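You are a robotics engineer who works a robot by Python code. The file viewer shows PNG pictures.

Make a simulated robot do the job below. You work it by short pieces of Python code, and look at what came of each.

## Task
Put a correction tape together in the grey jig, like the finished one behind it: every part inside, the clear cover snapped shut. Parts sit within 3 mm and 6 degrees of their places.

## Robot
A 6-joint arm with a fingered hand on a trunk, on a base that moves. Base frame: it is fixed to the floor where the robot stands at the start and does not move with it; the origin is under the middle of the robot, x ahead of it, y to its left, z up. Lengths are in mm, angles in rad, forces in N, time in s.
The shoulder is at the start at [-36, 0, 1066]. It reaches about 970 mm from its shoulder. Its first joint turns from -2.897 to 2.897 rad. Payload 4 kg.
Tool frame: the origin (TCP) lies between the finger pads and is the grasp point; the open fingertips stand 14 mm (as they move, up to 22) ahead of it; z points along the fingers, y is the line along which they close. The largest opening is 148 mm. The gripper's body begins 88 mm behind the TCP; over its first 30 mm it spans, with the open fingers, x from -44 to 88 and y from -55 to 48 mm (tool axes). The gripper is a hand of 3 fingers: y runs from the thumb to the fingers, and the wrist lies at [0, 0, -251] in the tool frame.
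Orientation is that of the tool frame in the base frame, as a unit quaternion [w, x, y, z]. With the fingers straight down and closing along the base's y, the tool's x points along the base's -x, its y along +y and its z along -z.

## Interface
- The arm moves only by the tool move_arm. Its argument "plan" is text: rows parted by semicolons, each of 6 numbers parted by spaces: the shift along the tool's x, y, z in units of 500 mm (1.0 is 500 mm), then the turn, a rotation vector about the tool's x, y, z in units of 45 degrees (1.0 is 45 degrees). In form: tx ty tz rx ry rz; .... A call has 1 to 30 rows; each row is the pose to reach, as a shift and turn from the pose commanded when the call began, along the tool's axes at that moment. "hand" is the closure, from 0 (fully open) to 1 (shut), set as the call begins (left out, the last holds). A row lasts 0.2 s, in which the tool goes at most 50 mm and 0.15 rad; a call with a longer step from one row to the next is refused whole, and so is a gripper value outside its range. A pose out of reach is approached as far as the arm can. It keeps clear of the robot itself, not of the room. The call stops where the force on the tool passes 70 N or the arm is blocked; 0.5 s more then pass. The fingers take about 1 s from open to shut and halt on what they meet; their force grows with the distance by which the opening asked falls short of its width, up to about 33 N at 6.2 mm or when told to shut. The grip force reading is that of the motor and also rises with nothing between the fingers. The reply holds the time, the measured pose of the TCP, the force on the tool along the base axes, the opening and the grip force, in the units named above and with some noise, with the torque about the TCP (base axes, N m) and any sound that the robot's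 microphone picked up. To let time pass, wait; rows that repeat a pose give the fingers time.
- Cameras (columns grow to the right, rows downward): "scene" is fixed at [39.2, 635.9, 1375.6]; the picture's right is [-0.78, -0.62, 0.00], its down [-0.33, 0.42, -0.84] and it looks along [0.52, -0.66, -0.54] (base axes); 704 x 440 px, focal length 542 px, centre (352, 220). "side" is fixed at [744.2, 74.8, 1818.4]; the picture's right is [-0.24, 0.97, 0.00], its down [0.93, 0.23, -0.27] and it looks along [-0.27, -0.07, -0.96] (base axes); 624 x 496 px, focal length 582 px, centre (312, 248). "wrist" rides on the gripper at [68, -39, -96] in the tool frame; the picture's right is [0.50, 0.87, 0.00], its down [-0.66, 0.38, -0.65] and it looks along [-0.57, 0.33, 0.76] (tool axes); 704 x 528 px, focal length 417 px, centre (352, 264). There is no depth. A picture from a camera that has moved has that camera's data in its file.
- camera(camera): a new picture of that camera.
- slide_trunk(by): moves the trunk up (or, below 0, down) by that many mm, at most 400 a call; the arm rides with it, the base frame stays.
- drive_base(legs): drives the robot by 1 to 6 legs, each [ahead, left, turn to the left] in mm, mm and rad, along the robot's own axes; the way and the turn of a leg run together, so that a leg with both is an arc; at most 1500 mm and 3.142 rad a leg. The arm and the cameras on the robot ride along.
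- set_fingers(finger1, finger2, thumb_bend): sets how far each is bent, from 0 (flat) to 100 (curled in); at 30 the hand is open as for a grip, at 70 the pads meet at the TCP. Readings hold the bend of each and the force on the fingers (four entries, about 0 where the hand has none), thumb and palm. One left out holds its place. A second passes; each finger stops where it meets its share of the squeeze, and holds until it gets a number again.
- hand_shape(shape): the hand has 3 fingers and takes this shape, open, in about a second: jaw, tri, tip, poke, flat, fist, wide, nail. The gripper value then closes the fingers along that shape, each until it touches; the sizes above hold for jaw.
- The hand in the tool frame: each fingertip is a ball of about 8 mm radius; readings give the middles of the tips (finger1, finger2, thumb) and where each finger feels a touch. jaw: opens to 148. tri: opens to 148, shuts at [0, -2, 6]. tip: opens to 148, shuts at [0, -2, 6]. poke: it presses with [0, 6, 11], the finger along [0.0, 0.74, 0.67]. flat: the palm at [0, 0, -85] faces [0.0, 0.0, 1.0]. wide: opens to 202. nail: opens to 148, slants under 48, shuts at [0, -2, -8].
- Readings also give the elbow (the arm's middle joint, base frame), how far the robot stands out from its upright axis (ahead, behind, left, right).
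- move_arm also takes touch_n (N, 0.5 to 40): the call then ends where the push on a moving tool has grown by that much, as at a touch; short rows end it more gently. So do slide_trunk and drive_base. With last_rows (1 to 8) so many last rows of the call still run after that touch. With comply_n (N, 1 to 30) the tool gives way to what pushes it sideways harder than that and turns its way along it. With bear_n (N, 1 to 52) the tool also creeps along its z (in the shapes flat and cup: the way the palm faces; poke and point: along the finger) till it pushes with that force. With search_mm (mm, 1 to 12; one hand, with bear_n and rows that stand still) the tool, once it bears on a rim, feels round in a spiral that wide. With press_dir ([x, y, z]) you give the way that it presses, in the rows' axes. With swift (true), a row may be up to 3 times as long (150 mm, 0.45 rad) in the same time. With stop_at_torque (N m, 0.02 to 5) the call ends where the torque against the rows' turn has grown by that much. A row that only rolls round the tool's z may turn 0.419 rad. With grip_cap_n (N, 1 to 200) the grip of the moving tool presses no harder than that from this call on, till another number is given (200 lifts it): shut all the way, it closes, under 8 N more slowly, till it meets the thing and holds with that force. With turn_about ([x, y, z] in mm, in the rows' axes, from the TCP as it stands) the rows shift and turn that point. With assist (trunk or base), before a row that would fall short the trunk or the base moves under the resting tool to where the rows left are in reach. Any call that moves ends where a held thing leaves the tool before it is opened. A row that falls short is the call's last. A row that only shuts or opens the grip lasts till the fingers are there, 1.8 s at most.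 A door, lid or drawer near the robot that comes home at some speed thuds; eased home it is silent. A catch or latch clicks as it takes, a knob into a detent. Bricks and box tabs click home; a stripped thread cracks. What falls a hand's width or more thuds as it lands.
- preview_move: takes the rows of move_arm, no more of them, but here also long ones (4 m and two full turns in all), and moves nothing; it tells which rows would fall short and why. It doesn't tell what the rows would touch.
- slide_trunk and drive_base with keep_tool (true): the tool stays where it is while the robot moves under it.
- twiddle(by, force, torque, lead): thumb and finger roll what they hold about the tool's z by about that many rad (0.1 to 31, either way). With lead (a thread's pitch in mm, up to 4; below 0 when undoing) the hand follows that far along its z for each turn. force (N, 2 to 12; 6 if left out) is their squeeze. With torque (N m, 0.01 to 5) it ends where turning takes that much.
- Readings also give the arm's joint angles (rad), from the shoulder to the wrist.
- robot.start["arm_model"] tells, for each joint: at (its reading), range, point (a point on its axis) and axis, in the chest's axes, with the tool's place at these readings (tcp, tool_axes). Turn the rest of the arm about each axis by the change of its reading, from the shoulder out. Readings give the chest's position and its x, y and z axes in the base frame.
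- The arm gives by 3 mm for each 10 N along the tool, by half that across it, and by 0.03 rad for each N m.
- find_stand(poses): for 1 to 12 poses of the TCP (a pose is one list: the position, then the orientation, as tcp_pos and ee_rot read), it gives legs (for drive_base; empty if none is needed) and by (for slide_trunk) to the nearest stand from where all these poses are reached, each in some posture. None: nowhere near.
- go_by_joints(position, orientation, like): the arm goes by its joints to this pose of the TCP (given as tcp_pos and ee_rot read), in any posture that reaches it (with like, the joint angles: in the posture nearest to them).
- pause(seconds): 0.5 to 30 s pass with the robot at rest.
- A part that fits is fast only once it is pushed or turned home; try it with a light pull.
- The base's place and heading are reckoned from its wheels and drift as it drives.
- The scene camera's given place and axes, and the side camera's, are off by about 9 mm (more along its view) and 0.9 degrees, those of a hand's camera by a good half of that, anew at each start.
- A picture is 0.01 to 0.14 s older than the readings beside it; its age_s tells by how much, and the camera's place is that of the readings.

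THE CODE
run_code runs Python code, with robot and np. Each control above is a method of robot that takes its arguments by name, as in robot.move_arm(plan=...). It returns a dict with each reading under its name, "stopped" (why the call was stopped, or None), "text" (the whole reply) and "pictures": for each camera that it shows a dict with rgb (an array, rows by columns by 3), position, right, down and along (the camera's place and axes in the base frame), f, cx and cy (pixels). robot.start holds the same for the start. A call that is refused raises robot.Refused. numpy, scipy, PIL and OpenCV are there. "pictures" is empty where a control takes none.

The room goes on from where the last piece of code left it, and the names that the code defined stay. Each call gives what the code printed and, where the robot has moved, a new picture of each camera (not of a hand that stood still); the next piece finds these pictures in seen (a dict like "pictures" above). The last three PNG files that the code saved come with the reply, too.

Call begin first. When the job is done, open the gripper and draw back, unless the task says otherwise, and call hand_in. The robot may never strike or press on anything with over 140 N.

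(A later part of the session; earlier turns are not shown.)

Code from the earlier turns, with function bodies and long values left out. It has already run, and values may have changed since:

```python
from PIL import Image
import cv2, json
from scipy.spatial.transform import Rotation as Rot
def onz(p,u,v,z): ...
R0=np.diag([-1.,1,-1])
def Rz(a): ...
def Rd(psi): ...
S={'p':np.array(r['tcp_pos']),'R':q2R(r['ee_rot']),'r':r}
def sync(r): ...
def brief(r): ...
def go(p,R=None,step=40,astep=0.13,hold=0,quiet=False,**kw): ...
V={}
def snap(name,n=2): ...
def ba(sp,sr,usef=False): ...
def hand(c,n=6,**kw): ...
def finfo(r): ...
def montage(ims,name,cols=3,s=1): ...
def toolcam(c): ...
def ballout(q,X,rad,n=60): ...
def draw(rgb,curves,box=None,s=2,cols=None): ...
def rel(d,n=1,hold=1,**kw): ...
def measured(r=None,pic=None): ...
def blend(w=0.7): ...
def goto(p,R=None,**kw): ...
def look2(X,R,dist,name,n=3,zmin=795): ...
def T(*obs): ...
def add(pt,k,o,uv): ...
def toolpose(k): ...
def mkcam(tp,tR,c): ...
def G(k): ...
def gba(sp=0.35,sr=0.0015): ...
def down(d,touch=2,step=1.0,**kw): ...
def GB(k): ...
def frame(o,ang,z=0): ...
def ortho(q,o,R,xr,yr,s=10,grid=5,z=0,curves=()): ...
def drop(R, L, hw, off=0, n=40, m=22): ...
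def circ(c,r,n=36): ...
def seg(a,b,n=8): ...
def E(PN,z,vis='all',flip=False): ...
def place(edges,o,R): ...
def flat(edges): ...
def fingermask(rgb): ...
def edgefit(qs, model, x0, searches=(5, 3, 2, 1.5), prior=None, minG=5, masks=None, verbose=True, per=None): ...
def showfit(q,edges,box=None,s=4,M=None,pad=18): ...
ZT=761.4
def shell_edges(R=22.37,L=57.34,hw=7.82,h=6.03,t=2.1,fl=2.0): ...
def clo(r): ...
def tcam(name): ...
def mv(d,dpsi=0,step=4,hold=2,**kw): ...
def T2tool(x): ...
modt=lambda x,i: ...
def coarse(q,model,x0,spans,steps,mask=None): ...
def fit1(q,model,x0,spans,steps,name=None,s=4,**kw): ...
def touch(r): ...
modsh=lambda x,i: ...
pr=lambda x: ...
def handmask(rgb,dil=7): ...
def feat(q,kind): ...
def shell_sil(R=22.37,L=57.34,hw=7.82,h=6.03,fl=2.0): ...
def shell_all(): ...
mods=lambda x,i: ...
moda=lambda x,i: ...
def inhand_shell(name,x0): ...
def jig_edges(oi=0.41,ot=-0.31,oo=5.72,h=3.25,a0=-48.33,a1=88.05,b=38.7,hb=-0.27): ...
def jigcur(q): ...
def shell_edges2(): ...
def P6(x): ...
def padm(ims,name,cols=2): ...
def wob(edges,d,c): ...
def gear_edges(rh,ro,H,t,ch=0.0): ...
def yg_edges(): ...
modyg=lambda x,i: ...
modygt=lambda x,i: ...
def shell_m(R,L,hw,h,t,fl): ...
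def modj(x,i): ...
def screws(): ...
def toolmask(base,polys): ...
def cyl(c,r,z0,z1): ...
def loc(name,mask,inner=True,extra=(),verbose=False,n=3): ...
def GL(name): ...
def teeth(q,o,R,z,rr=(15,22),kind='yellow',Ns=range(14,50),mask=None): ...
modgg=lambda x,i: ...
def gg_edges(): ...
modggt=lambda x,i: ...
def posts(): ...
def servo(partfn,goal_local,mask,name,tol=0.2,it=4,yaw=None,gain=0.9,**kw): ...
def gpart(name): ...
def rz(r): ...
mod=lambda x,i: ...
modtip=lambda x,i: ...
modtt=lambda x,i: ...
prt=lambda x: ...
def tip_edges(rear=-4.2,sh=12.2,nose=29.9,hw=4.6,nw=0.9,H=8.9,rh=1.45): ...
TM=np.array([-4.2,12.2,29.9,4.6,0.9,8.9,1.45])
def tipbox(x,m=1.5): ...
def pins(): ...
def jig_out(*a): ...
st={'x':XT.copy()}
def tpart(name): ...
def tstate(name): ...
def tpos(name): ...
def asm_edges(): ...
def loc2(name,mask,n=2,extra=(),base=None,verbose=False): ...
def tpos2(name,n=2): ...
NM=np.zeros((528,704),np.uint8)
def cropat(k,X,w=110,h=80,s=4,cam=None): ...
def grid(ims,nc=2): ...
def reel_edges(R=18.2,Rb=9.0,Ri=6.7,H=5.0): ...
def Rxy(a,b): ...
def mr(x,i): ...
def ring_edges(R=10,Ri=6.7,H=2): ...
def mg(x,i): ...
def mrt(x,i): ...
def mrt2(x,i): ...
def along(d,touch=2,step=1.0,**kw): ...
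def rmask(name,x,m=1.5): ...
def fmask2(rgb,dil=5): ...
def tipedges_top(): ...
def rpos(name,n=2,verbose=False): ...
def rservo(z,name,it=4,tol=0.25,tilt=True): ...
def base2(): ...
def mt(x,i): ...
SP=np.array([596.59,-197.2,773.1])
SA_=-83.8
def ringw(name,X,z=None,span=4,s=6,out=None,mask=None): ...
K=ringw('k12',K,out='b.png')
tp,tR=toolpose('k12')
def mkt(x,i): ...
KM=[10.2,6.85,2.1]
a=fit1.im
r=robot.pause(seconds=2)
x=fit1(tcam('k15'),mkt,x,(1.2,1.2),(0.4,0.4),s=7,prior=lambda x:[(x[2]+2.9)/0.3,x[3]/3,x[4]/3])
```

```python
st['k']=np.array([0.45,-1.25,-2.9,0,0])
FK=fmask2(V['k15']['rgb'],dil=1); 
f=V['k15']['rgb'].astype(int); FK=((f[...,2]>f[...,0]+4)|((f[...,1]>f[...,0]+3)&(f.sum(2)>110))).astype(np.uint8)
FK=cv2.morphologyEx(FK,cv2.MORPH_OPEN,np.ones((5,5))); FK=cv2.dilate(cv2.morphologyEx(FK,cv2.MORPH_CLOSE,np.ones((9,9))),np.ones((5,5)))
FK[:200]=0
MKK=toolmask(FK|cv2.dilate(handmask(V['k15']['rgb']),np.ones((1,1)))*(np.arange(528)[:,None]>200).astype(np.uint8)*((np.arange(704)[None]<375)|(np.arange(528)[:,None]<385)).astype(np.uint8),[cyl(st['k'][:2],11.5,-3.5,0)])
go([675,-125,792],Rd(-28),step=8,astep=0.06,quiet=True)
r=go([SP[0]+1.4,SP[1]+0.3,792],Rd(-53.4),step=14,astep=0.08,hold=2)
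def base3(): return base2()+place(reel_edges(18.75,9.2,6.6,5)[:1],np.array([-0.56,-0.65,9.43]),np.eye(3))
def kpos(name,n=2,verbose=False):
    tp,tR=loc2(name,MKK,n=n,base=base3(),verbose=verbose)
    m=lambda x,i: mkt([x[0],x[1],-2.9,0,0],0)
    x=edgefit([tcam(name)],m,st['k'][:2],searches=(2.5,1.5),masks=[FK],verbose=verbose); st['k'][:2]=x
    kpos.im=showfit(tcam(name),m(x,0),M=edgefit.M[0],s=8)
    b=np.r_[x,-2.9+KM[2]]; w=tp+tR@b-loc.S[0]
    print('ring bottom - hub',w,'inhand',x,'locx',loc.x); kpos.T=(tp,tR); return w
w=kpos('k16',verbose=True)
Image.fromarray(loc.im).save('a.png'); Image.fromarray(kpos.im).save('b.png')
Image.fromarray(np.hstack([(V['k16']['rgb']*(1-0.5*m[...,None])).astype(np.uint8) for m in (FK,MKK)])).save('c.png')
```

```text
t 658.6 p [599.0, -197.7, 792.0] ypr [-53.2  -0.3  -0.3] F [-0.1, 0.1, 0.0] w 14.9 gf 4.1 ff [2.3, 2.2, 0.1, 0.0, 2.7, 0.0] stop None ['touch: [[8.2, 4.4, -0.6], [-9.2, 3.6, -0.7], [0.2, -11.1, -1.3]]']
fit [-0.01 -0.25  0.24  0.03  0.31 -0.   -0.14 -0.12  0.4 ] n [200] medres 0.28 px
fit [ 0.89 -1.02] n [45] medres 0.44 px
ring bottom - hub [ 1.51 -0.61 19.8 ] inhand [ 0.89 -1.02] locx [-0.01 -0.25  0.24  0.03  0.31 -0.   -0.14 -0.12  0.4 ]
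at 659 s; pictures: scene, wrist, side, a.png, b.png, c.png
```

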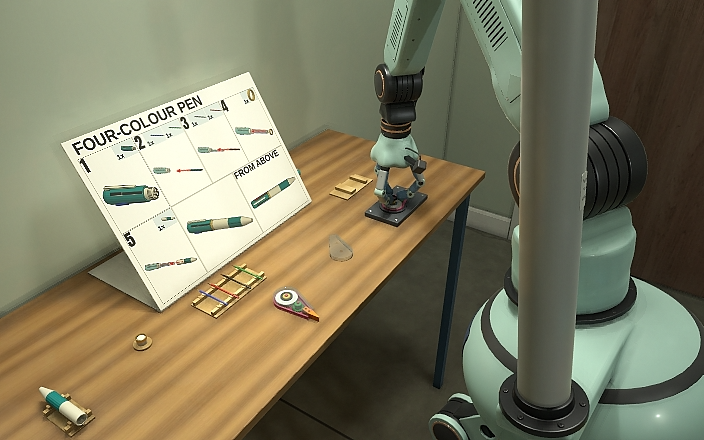

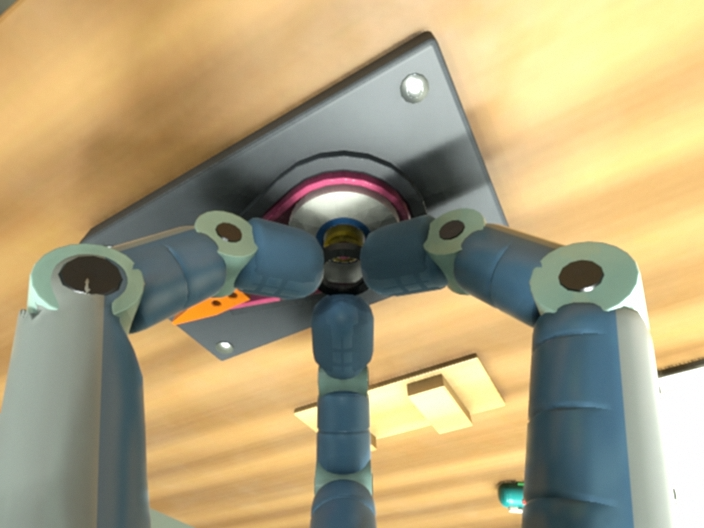

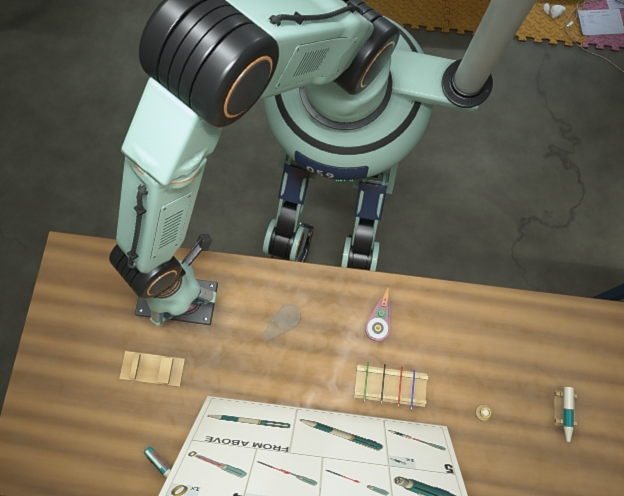

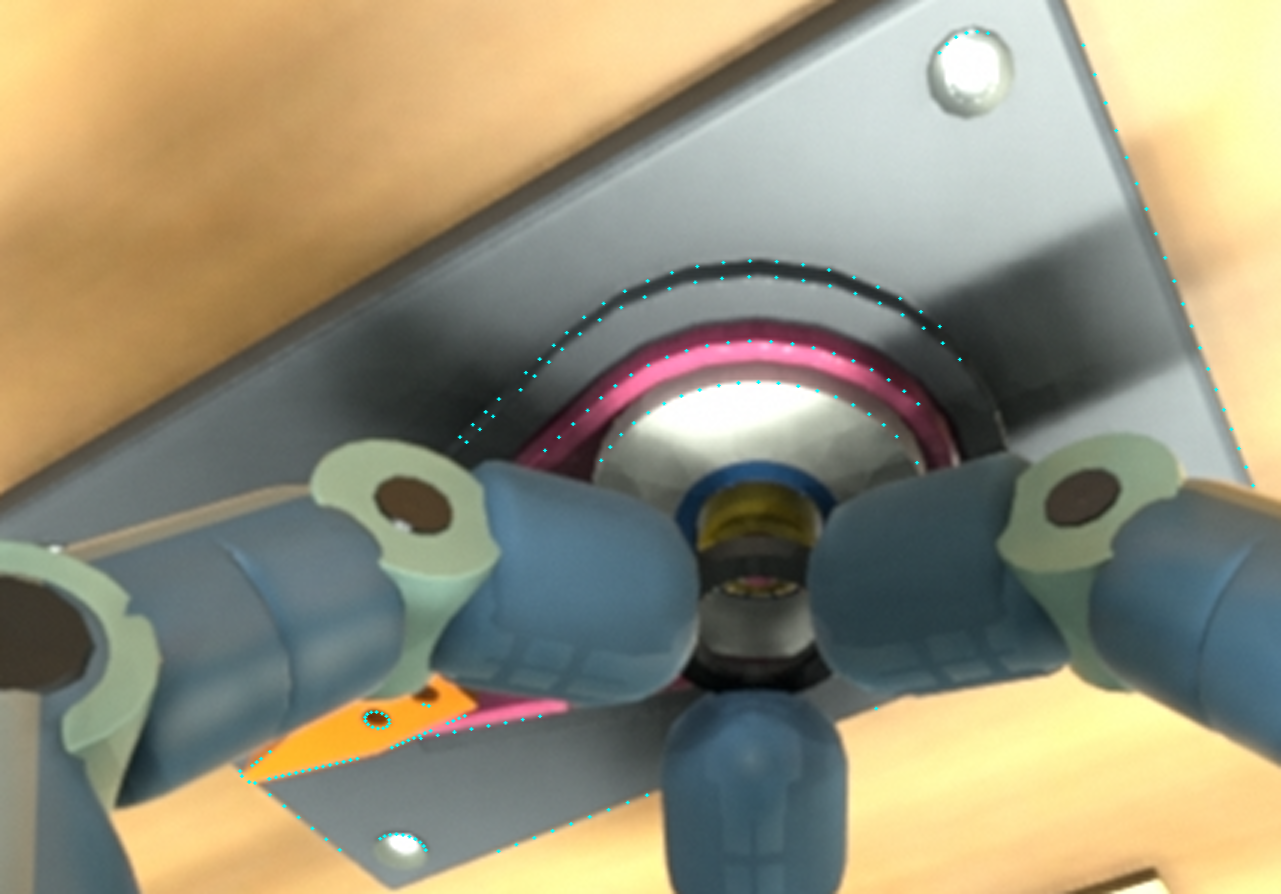

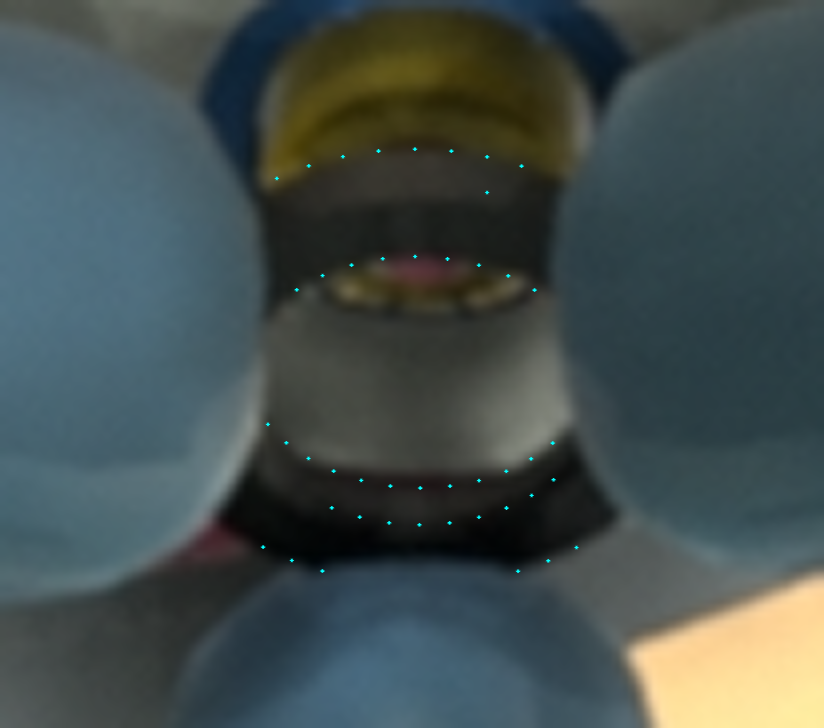

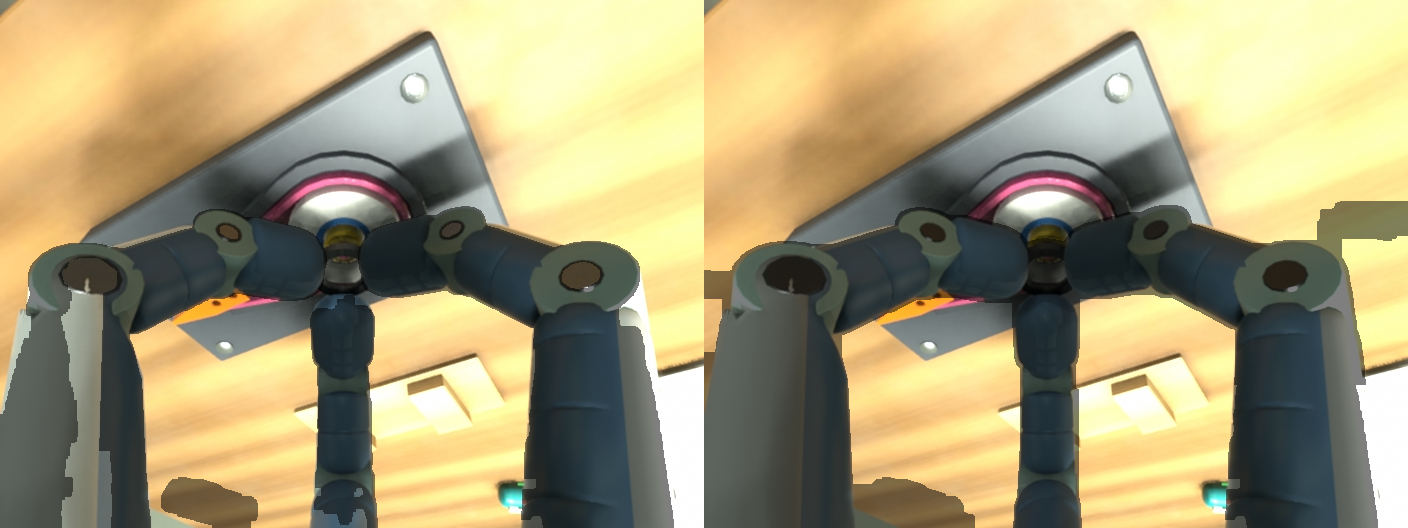

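```python
goal=np.array([-0.2,0.15,13.2])
tp,tR=kpos.T; S['p']=tp.copy(); S['R']=tR.copy()
r=go(tp+(goal-w),Rd(-53.4),step=3,hold=2)
w=kpos('k17',verbose=True)
Image.fromarray(grid([kpos.im,draw(V['k17']['rgb'],[],(290,215,395,310),8)])).save('b.png')
```

```text
t 659.7 p [596.3, -198.2, 784.3] ypr [-53.5   0.3   0.1] F [-0.2, 0.1, -0.7] w 14.9 gf 3.7 ff [2.4, 2.1, 0.1, 0.1, 2.8, 0.1] stop None ['touch: [[8.2, 4.8, -1.5], [-9.0, 4.1, -0.9], [0.1, -10.9, -1.0]]']
fit [-0.78 -0.12 -0.51  0.03  0.26  0.09 -0.11  0.02  0.27] n [257] medres 0.30 px
fit [ 1.08 -0.64] n [39] medres 0.30 px
ring bottom - hub [-0.72  0.53 12.54] inhand [ 1.08 -0.64] locx [-0.78 -0.12 -0.51  0.03  0.26  0.09 -0.11  0.02  0.27]
at 660 s; pictures: scene, wrist, side, b.png
```

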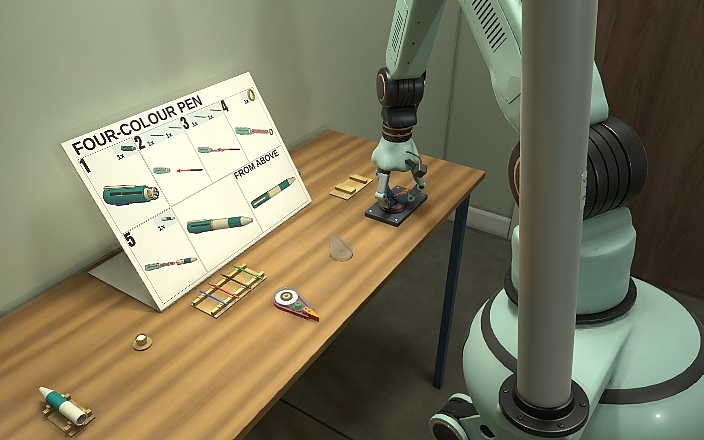

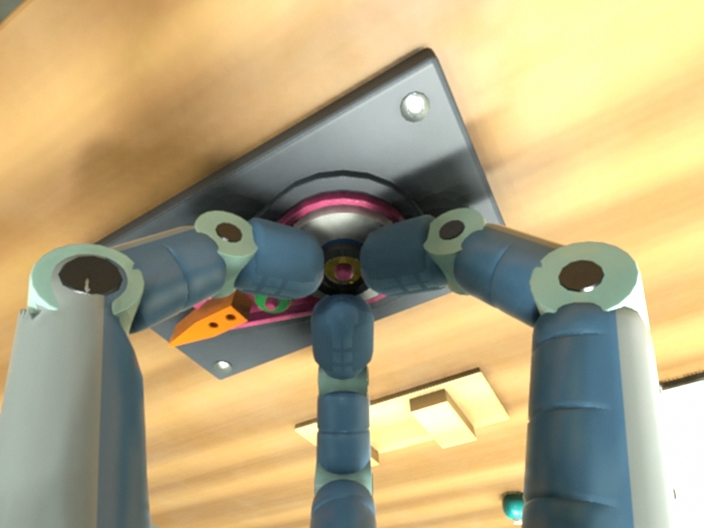

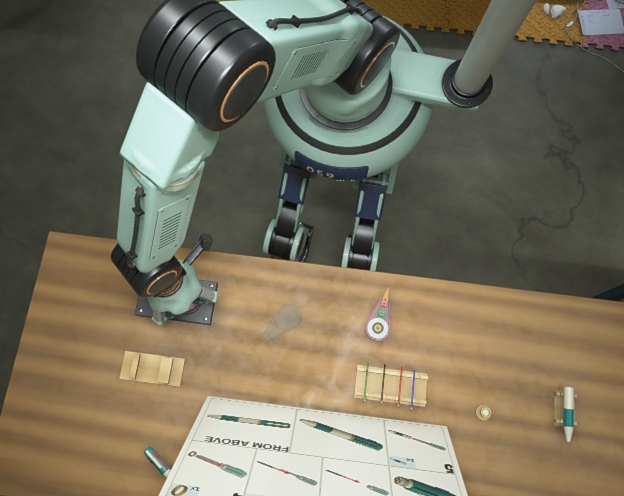

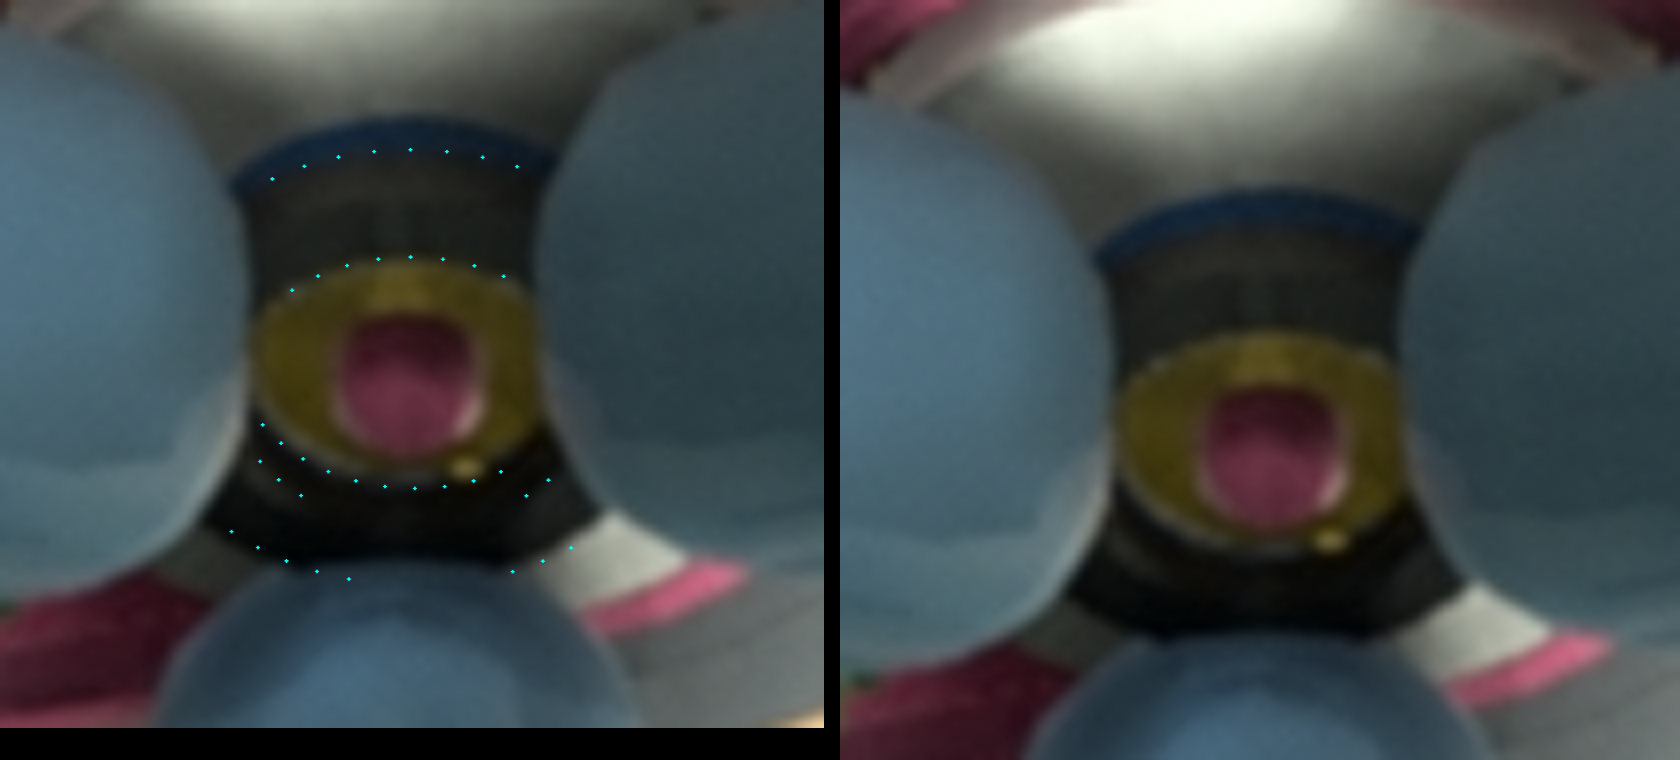

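```python
tp,tR=kpos.T; S['p']=tp.copy(); S['R']=tR.copy()
r=along(tR.T@np.array([0.2,-0.15,-4.5]),touch=2,step=0.5)
w=kpos('k18',verbose=True)
Image.fromarray(grid([kpos.im,draw(V['k18']['rgb'],[],(290,215,395,310),8)])).save('b.png')
```

```text
t 662.4 p [595.8, -196.7, 782.8] ypr [-53.5   0.3   0.1] F [2.1, -1.3, 0.3] w 14.4 gf 3.5 ff [0.1, 1.9, 0.0, 0.0, 1.0, 0.0] stop stopped in row 11: the force on the tool changed by as much as was asked; the commanded pose now lies on the row's line, as far along as the tool got ['touch: [-, [-7.1, 4.9, -0.7], [1.0, -9.7, -1.7]]', "stopped in row 11: the force on the tool changed by as much as was asked; the commanded pose now lies on the row's line, as far along as the tool got"]
fit [-0.38  0.71  0.1   0.03  0.39  0.05 -0.14 -0.18  0.54] n [263] medres 0.30 px
fit [ 1.54 -0.46] n [41] medres 0.66 px
ring bottom - hub [-0.62  1.2   9.93] inhand [ 1.54 -0.46] locx [-0.38  0.71  0.1   0.03  0.39  0.05 -0.14 -0.18  0.54]
at 663 s; pictures: scene, wrist, side, b.png
```

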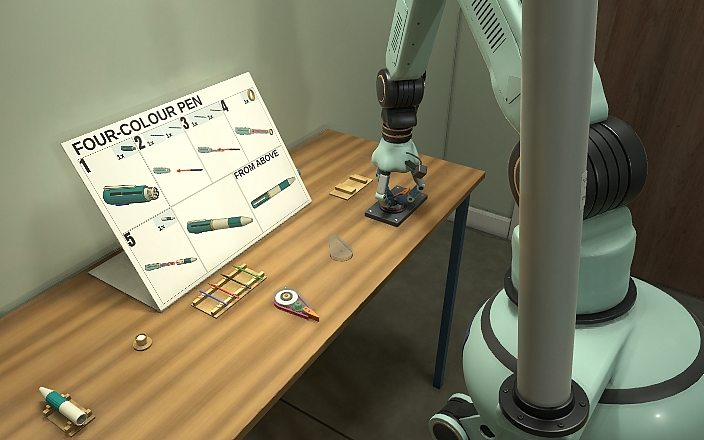

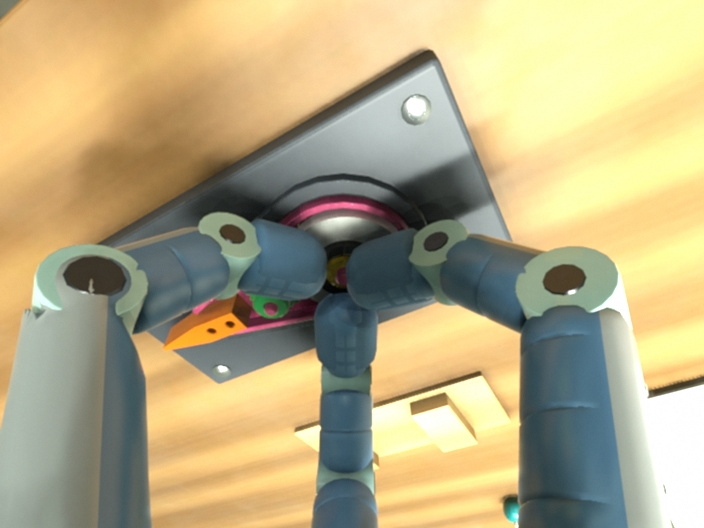

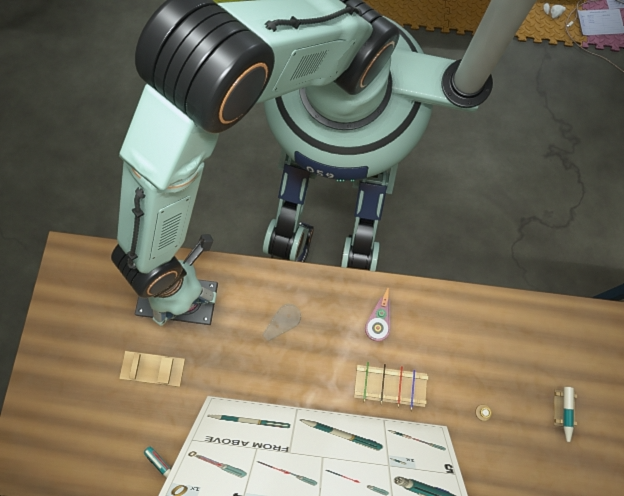

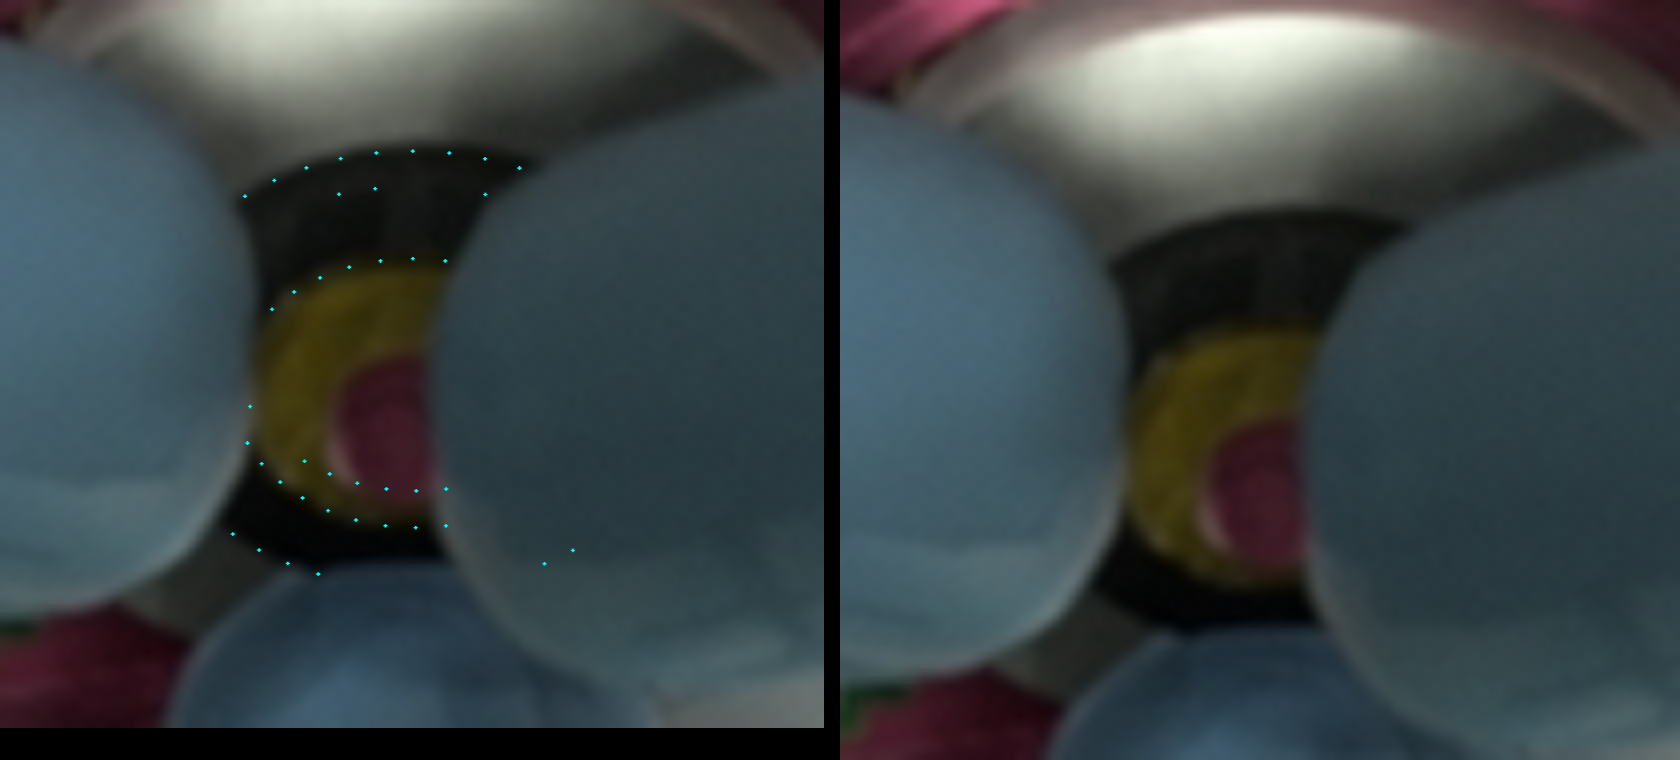

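```python
r=hand(clo(22),n=5); brief(r)
mv([0,0,25],step=4,hold=0,quiet=True)
hand(0.0,n=5)
hub=SP+[0,0,8]
look2(hub,Rd(-20),45,'u7',zmin=794)
look2(hub,Rd(-110),45,'u8',zmin=794)
look2(hub,Rd(-200),45,'u9',zmin=794)
Image.fromarray(grid([cropat(k,SP+Rz(SA_)@[18,0,6],w=150,h=110,s=3) for k in ('u7','u8','u9')])).save('a.png')
```

```text
t 667.8 p [597.5, -197.8, 783.4] ypr [-53.5   0.3   0.1] F [0.0, -0.8, 0.0] w 27.2 gf 0.1 ff [0.0, 0.0, 0.0, 0.0, 0.1, 0.0] stop None []
t 674.0 p [573.3, -201.6, 811.4] ypr [-20.   -0.2  -0.2] F [0.4, 0.6, 0.5] w 147.2 gf 0.0 ff [0.0, 0.1, 0.0, 0.0, 0.0, 0.0] stop None []
t 677.8 p [590.8, -172.4, 811.9] ypr [-109.8   -0.1   -0.2] F [-0.6, -0.2, -0.9] w 147.2 gf 0.1 ff [0.1, 0.0, 0.1, 0.0, 0.0, 0.0] stop None []
t 681.7 p [620.4, -191.0, 812.2] ypr [159.9   0.1  -0.2] F [-0.3, 1.2, -0.5] w 147.2 gf 0.1 ff [0.0, 0.0, 0.0, 0.1, 0.0, 0.1] stop None []
at 682 s; pictures: scene, wrist, side, a.png
```

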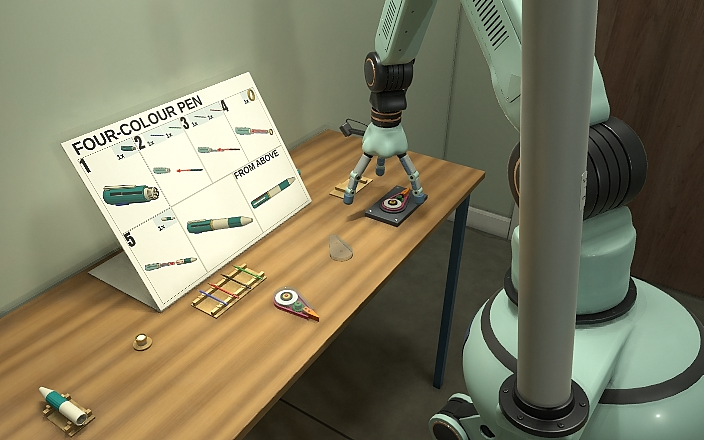

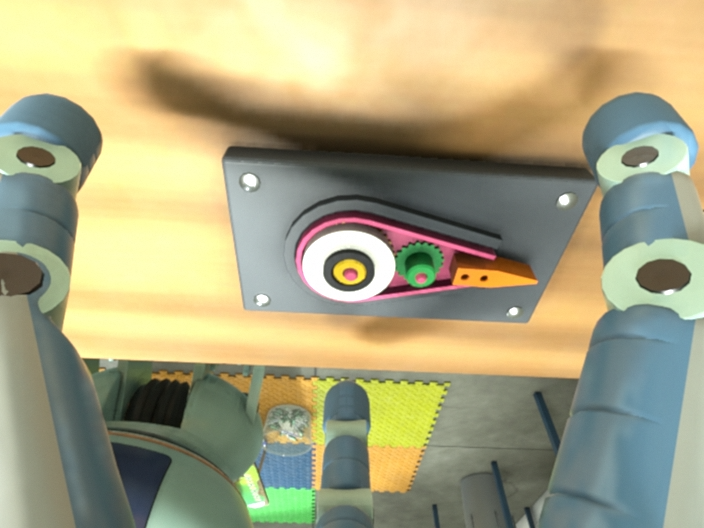

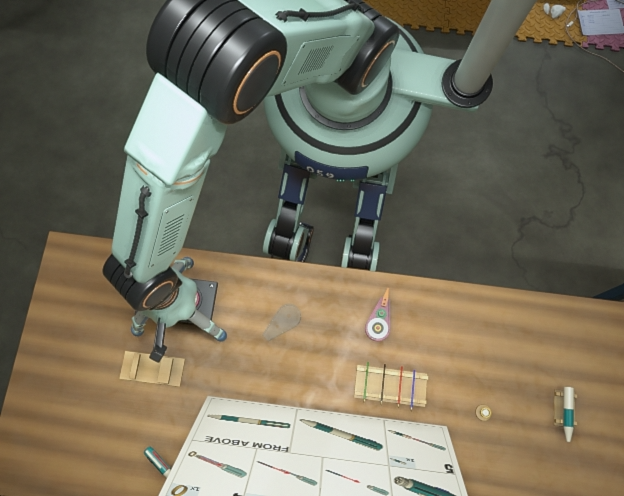

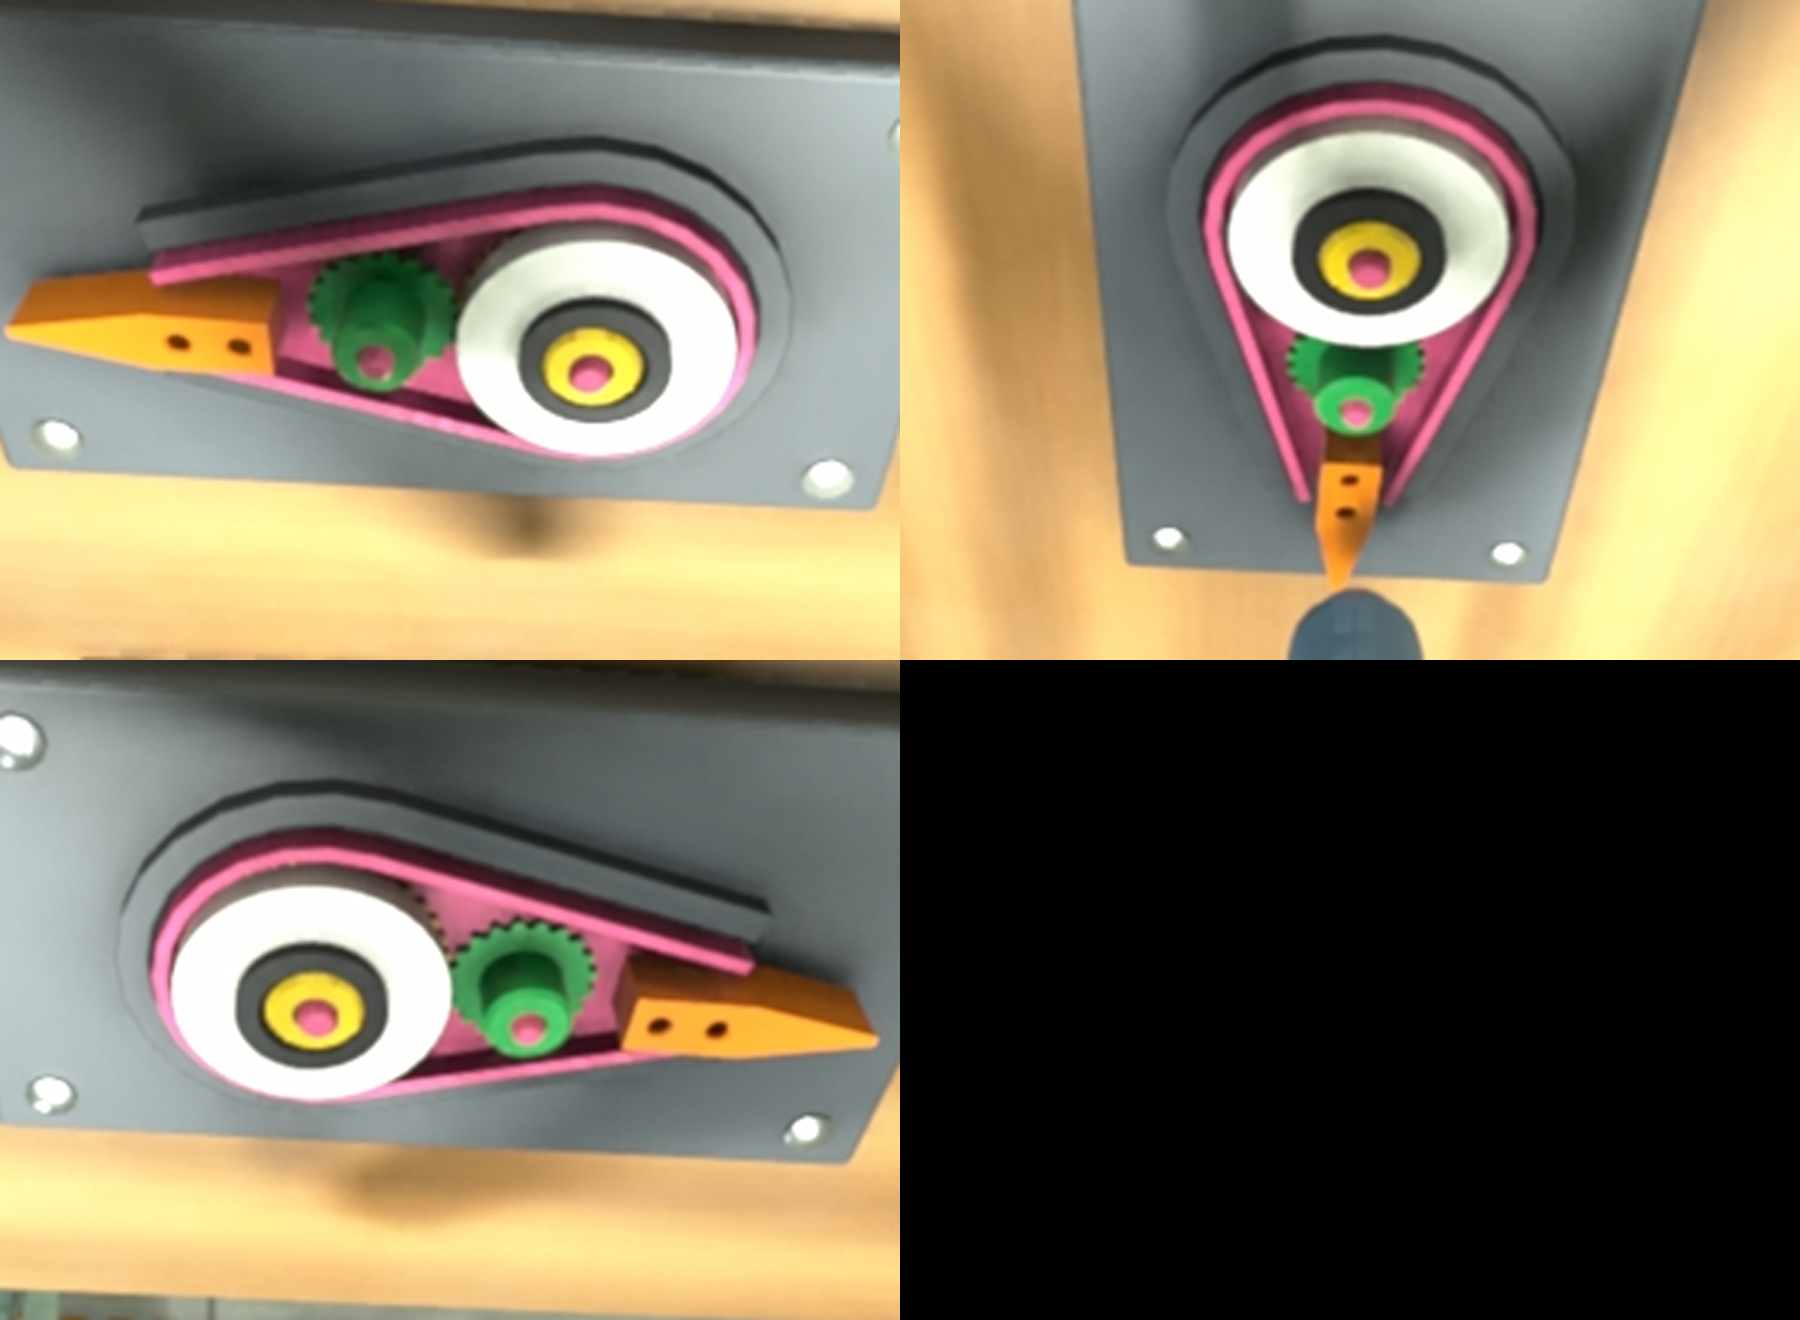

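```python
def check(ks,ring=True):
    qs=[];Ss=[]
    for k in ks:
        loc2(k,NM,n=0,base=base2()[:2]); qs.append(GL(k)); Ss.append(loc.S); print(k,loc.S)
    def mk(edf):
        def m(x,i):
            o,a=Ss[i]; return place(edf,o+Rz(a)@x[:3],Rz(a)@Rot.from_euler('ZYX',[x[5] if len(x)>5 else 0,x[4],x[3]],degrees=True).as_matrix())
        return m
    n=len(ks); out=[]
    for nm_,ed,x0 in (('reel',reel_edges(18.75)[:1],[0,0,9.4,0,0]),('ring',[E(circ((0,0),10.2,48),0,'back'),E(circ((0,0),10.2,48),-2.1,'front')],[0,0,11.4,0,0]),('tip',tip_edges(*TM),[45.4,0,2.4,0,0,0])):
        print(nm_,end=' '); x=edgefit(qs,mk(ed),x0,searches=(3,2,1.5),masks=[NM]*n); out.append(x)
    return out
check(['u7','u8','u9'])
CC=np.array([590,-14,765])
mv([0,0,20],step=20,quiet=True)
look2(CC,Rd(-200),58,'c3',zmin=790)
look2(CC,Rd(-110),55,'c4',zmin=790)
look2(CC,Rd(-20),55,'c5',zmin=790)
Image.fromarray(grid([cropat(k,CC+[4,-3,0],w=130,h=100,s=3.5) if False else cropat(k,CC+[4,-3,0],w=115,h=85,s=4) for k in ('c3','c4','c5')])).save('a.png')
```

```text
u7 (array([ 596.74, -197.17,  773.1 ]), np.float64(-83.71177395882924))
u8 (array([ 596.72, -197.21,  773.1 ]), np.float64(-83.81790664020829))
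u9 (array([ 596.71, -197.15,  773.1 ]), np.float64(-83.88354673927867))
reel fit [-1.08 -0.18  9.56 -0.08  0.08] n [60, 60, 60] medres 0.27 px
ring fit [-1.01 -0.21 11.93 -0.22 -0.65] n [42, 42, 43] medres 0.11 px
tip fit [45.82 -0.28  2.45 -1.92 -0.25 -1.12] n [119, 97, 124] medres 0.30 px
t 684.7 p [621.6, -7.5, 804.9] ypr [160.4   0.2   0.2] F [0.7, 0.4, -0.2] w 147.2 gf 0.1 ff [0.0, 0.0, 0.1, 0.1, 0.1, 0.1] stop None []
Traceback (most recent call last):
  File "code112", line 18, in <module>
    look2(CC,Rd(-110),55,'c4',zmin=790)
    ~~~~~^^^^^^^^^^^^^^^^^^^^^^^^^^^^^^
  File "code18", line 22, in look2
    z=tipsz(p,R); assert min(z)>zmin,z
                         ^^^^^^^^^^^
AssertionError: [np.float64(789.0), np.float64(789.1), np.float64(789.4)]
at 685 s; pictures: scene, wrist, side
```

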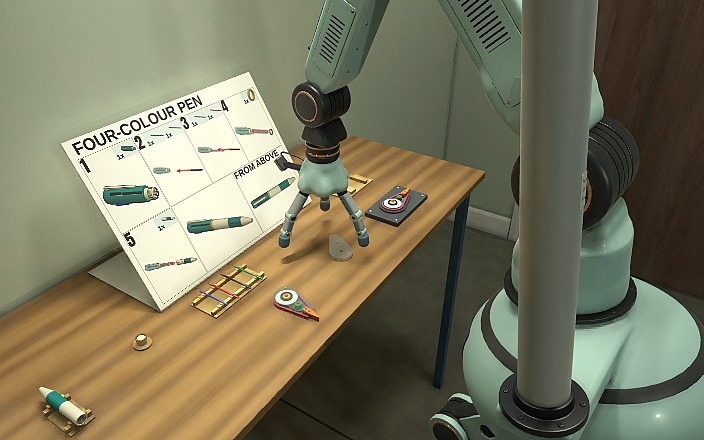

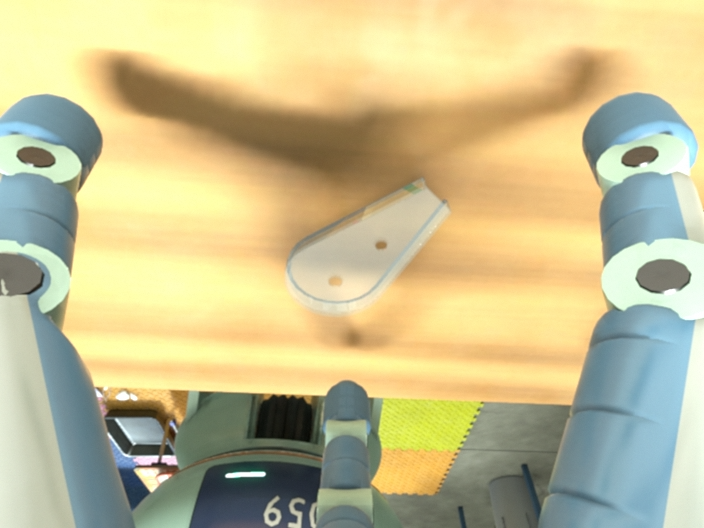

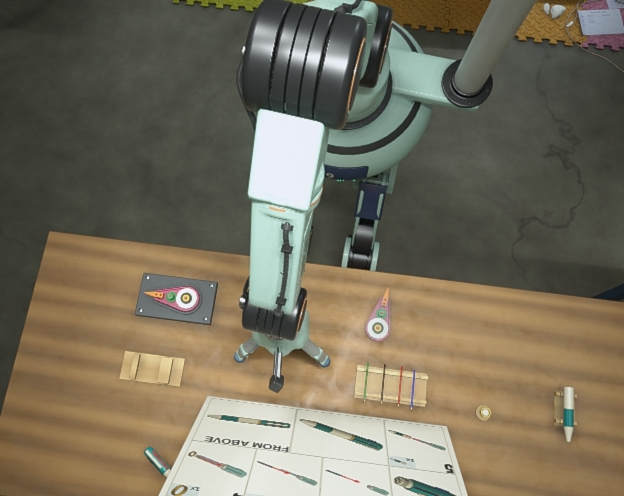

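```python
SP=np.array([596.72,-197.18,773.1]); SA_=-83.8
look2(CC,Rd(-110),50,'c4',zmin=783)
look2(CC,Rd(-20),50,'c5',zmin=783)
Image.fromarray(grid([cropat(k,CC+[4,-3,0],w=115,h=85,s=4) for k in ('c3','c4','c5')])).save('a.png')
```

```text
t 688.5 p [583.4, 11.2, 799.5] ypr [-110.4    0.1   -0.2] F [0.1, -0.6, -0.1] w 147.2 gf 0.1 ff [0.1, 0.0, 0.0, 0.0, 0.0, 0.1] stop None []
t 692.4 p [564.6, -21.6, 800.2] ypr [-20.    0.    0.1] F [-0.2, 1.1, -0.6] w 147.2 gf 0.2 ff [0.0, 0.1, 0.0, 0.0, 0.1, 0.0] stop None []
at 692 s; pictures: scene, wrist, side, a.png
```

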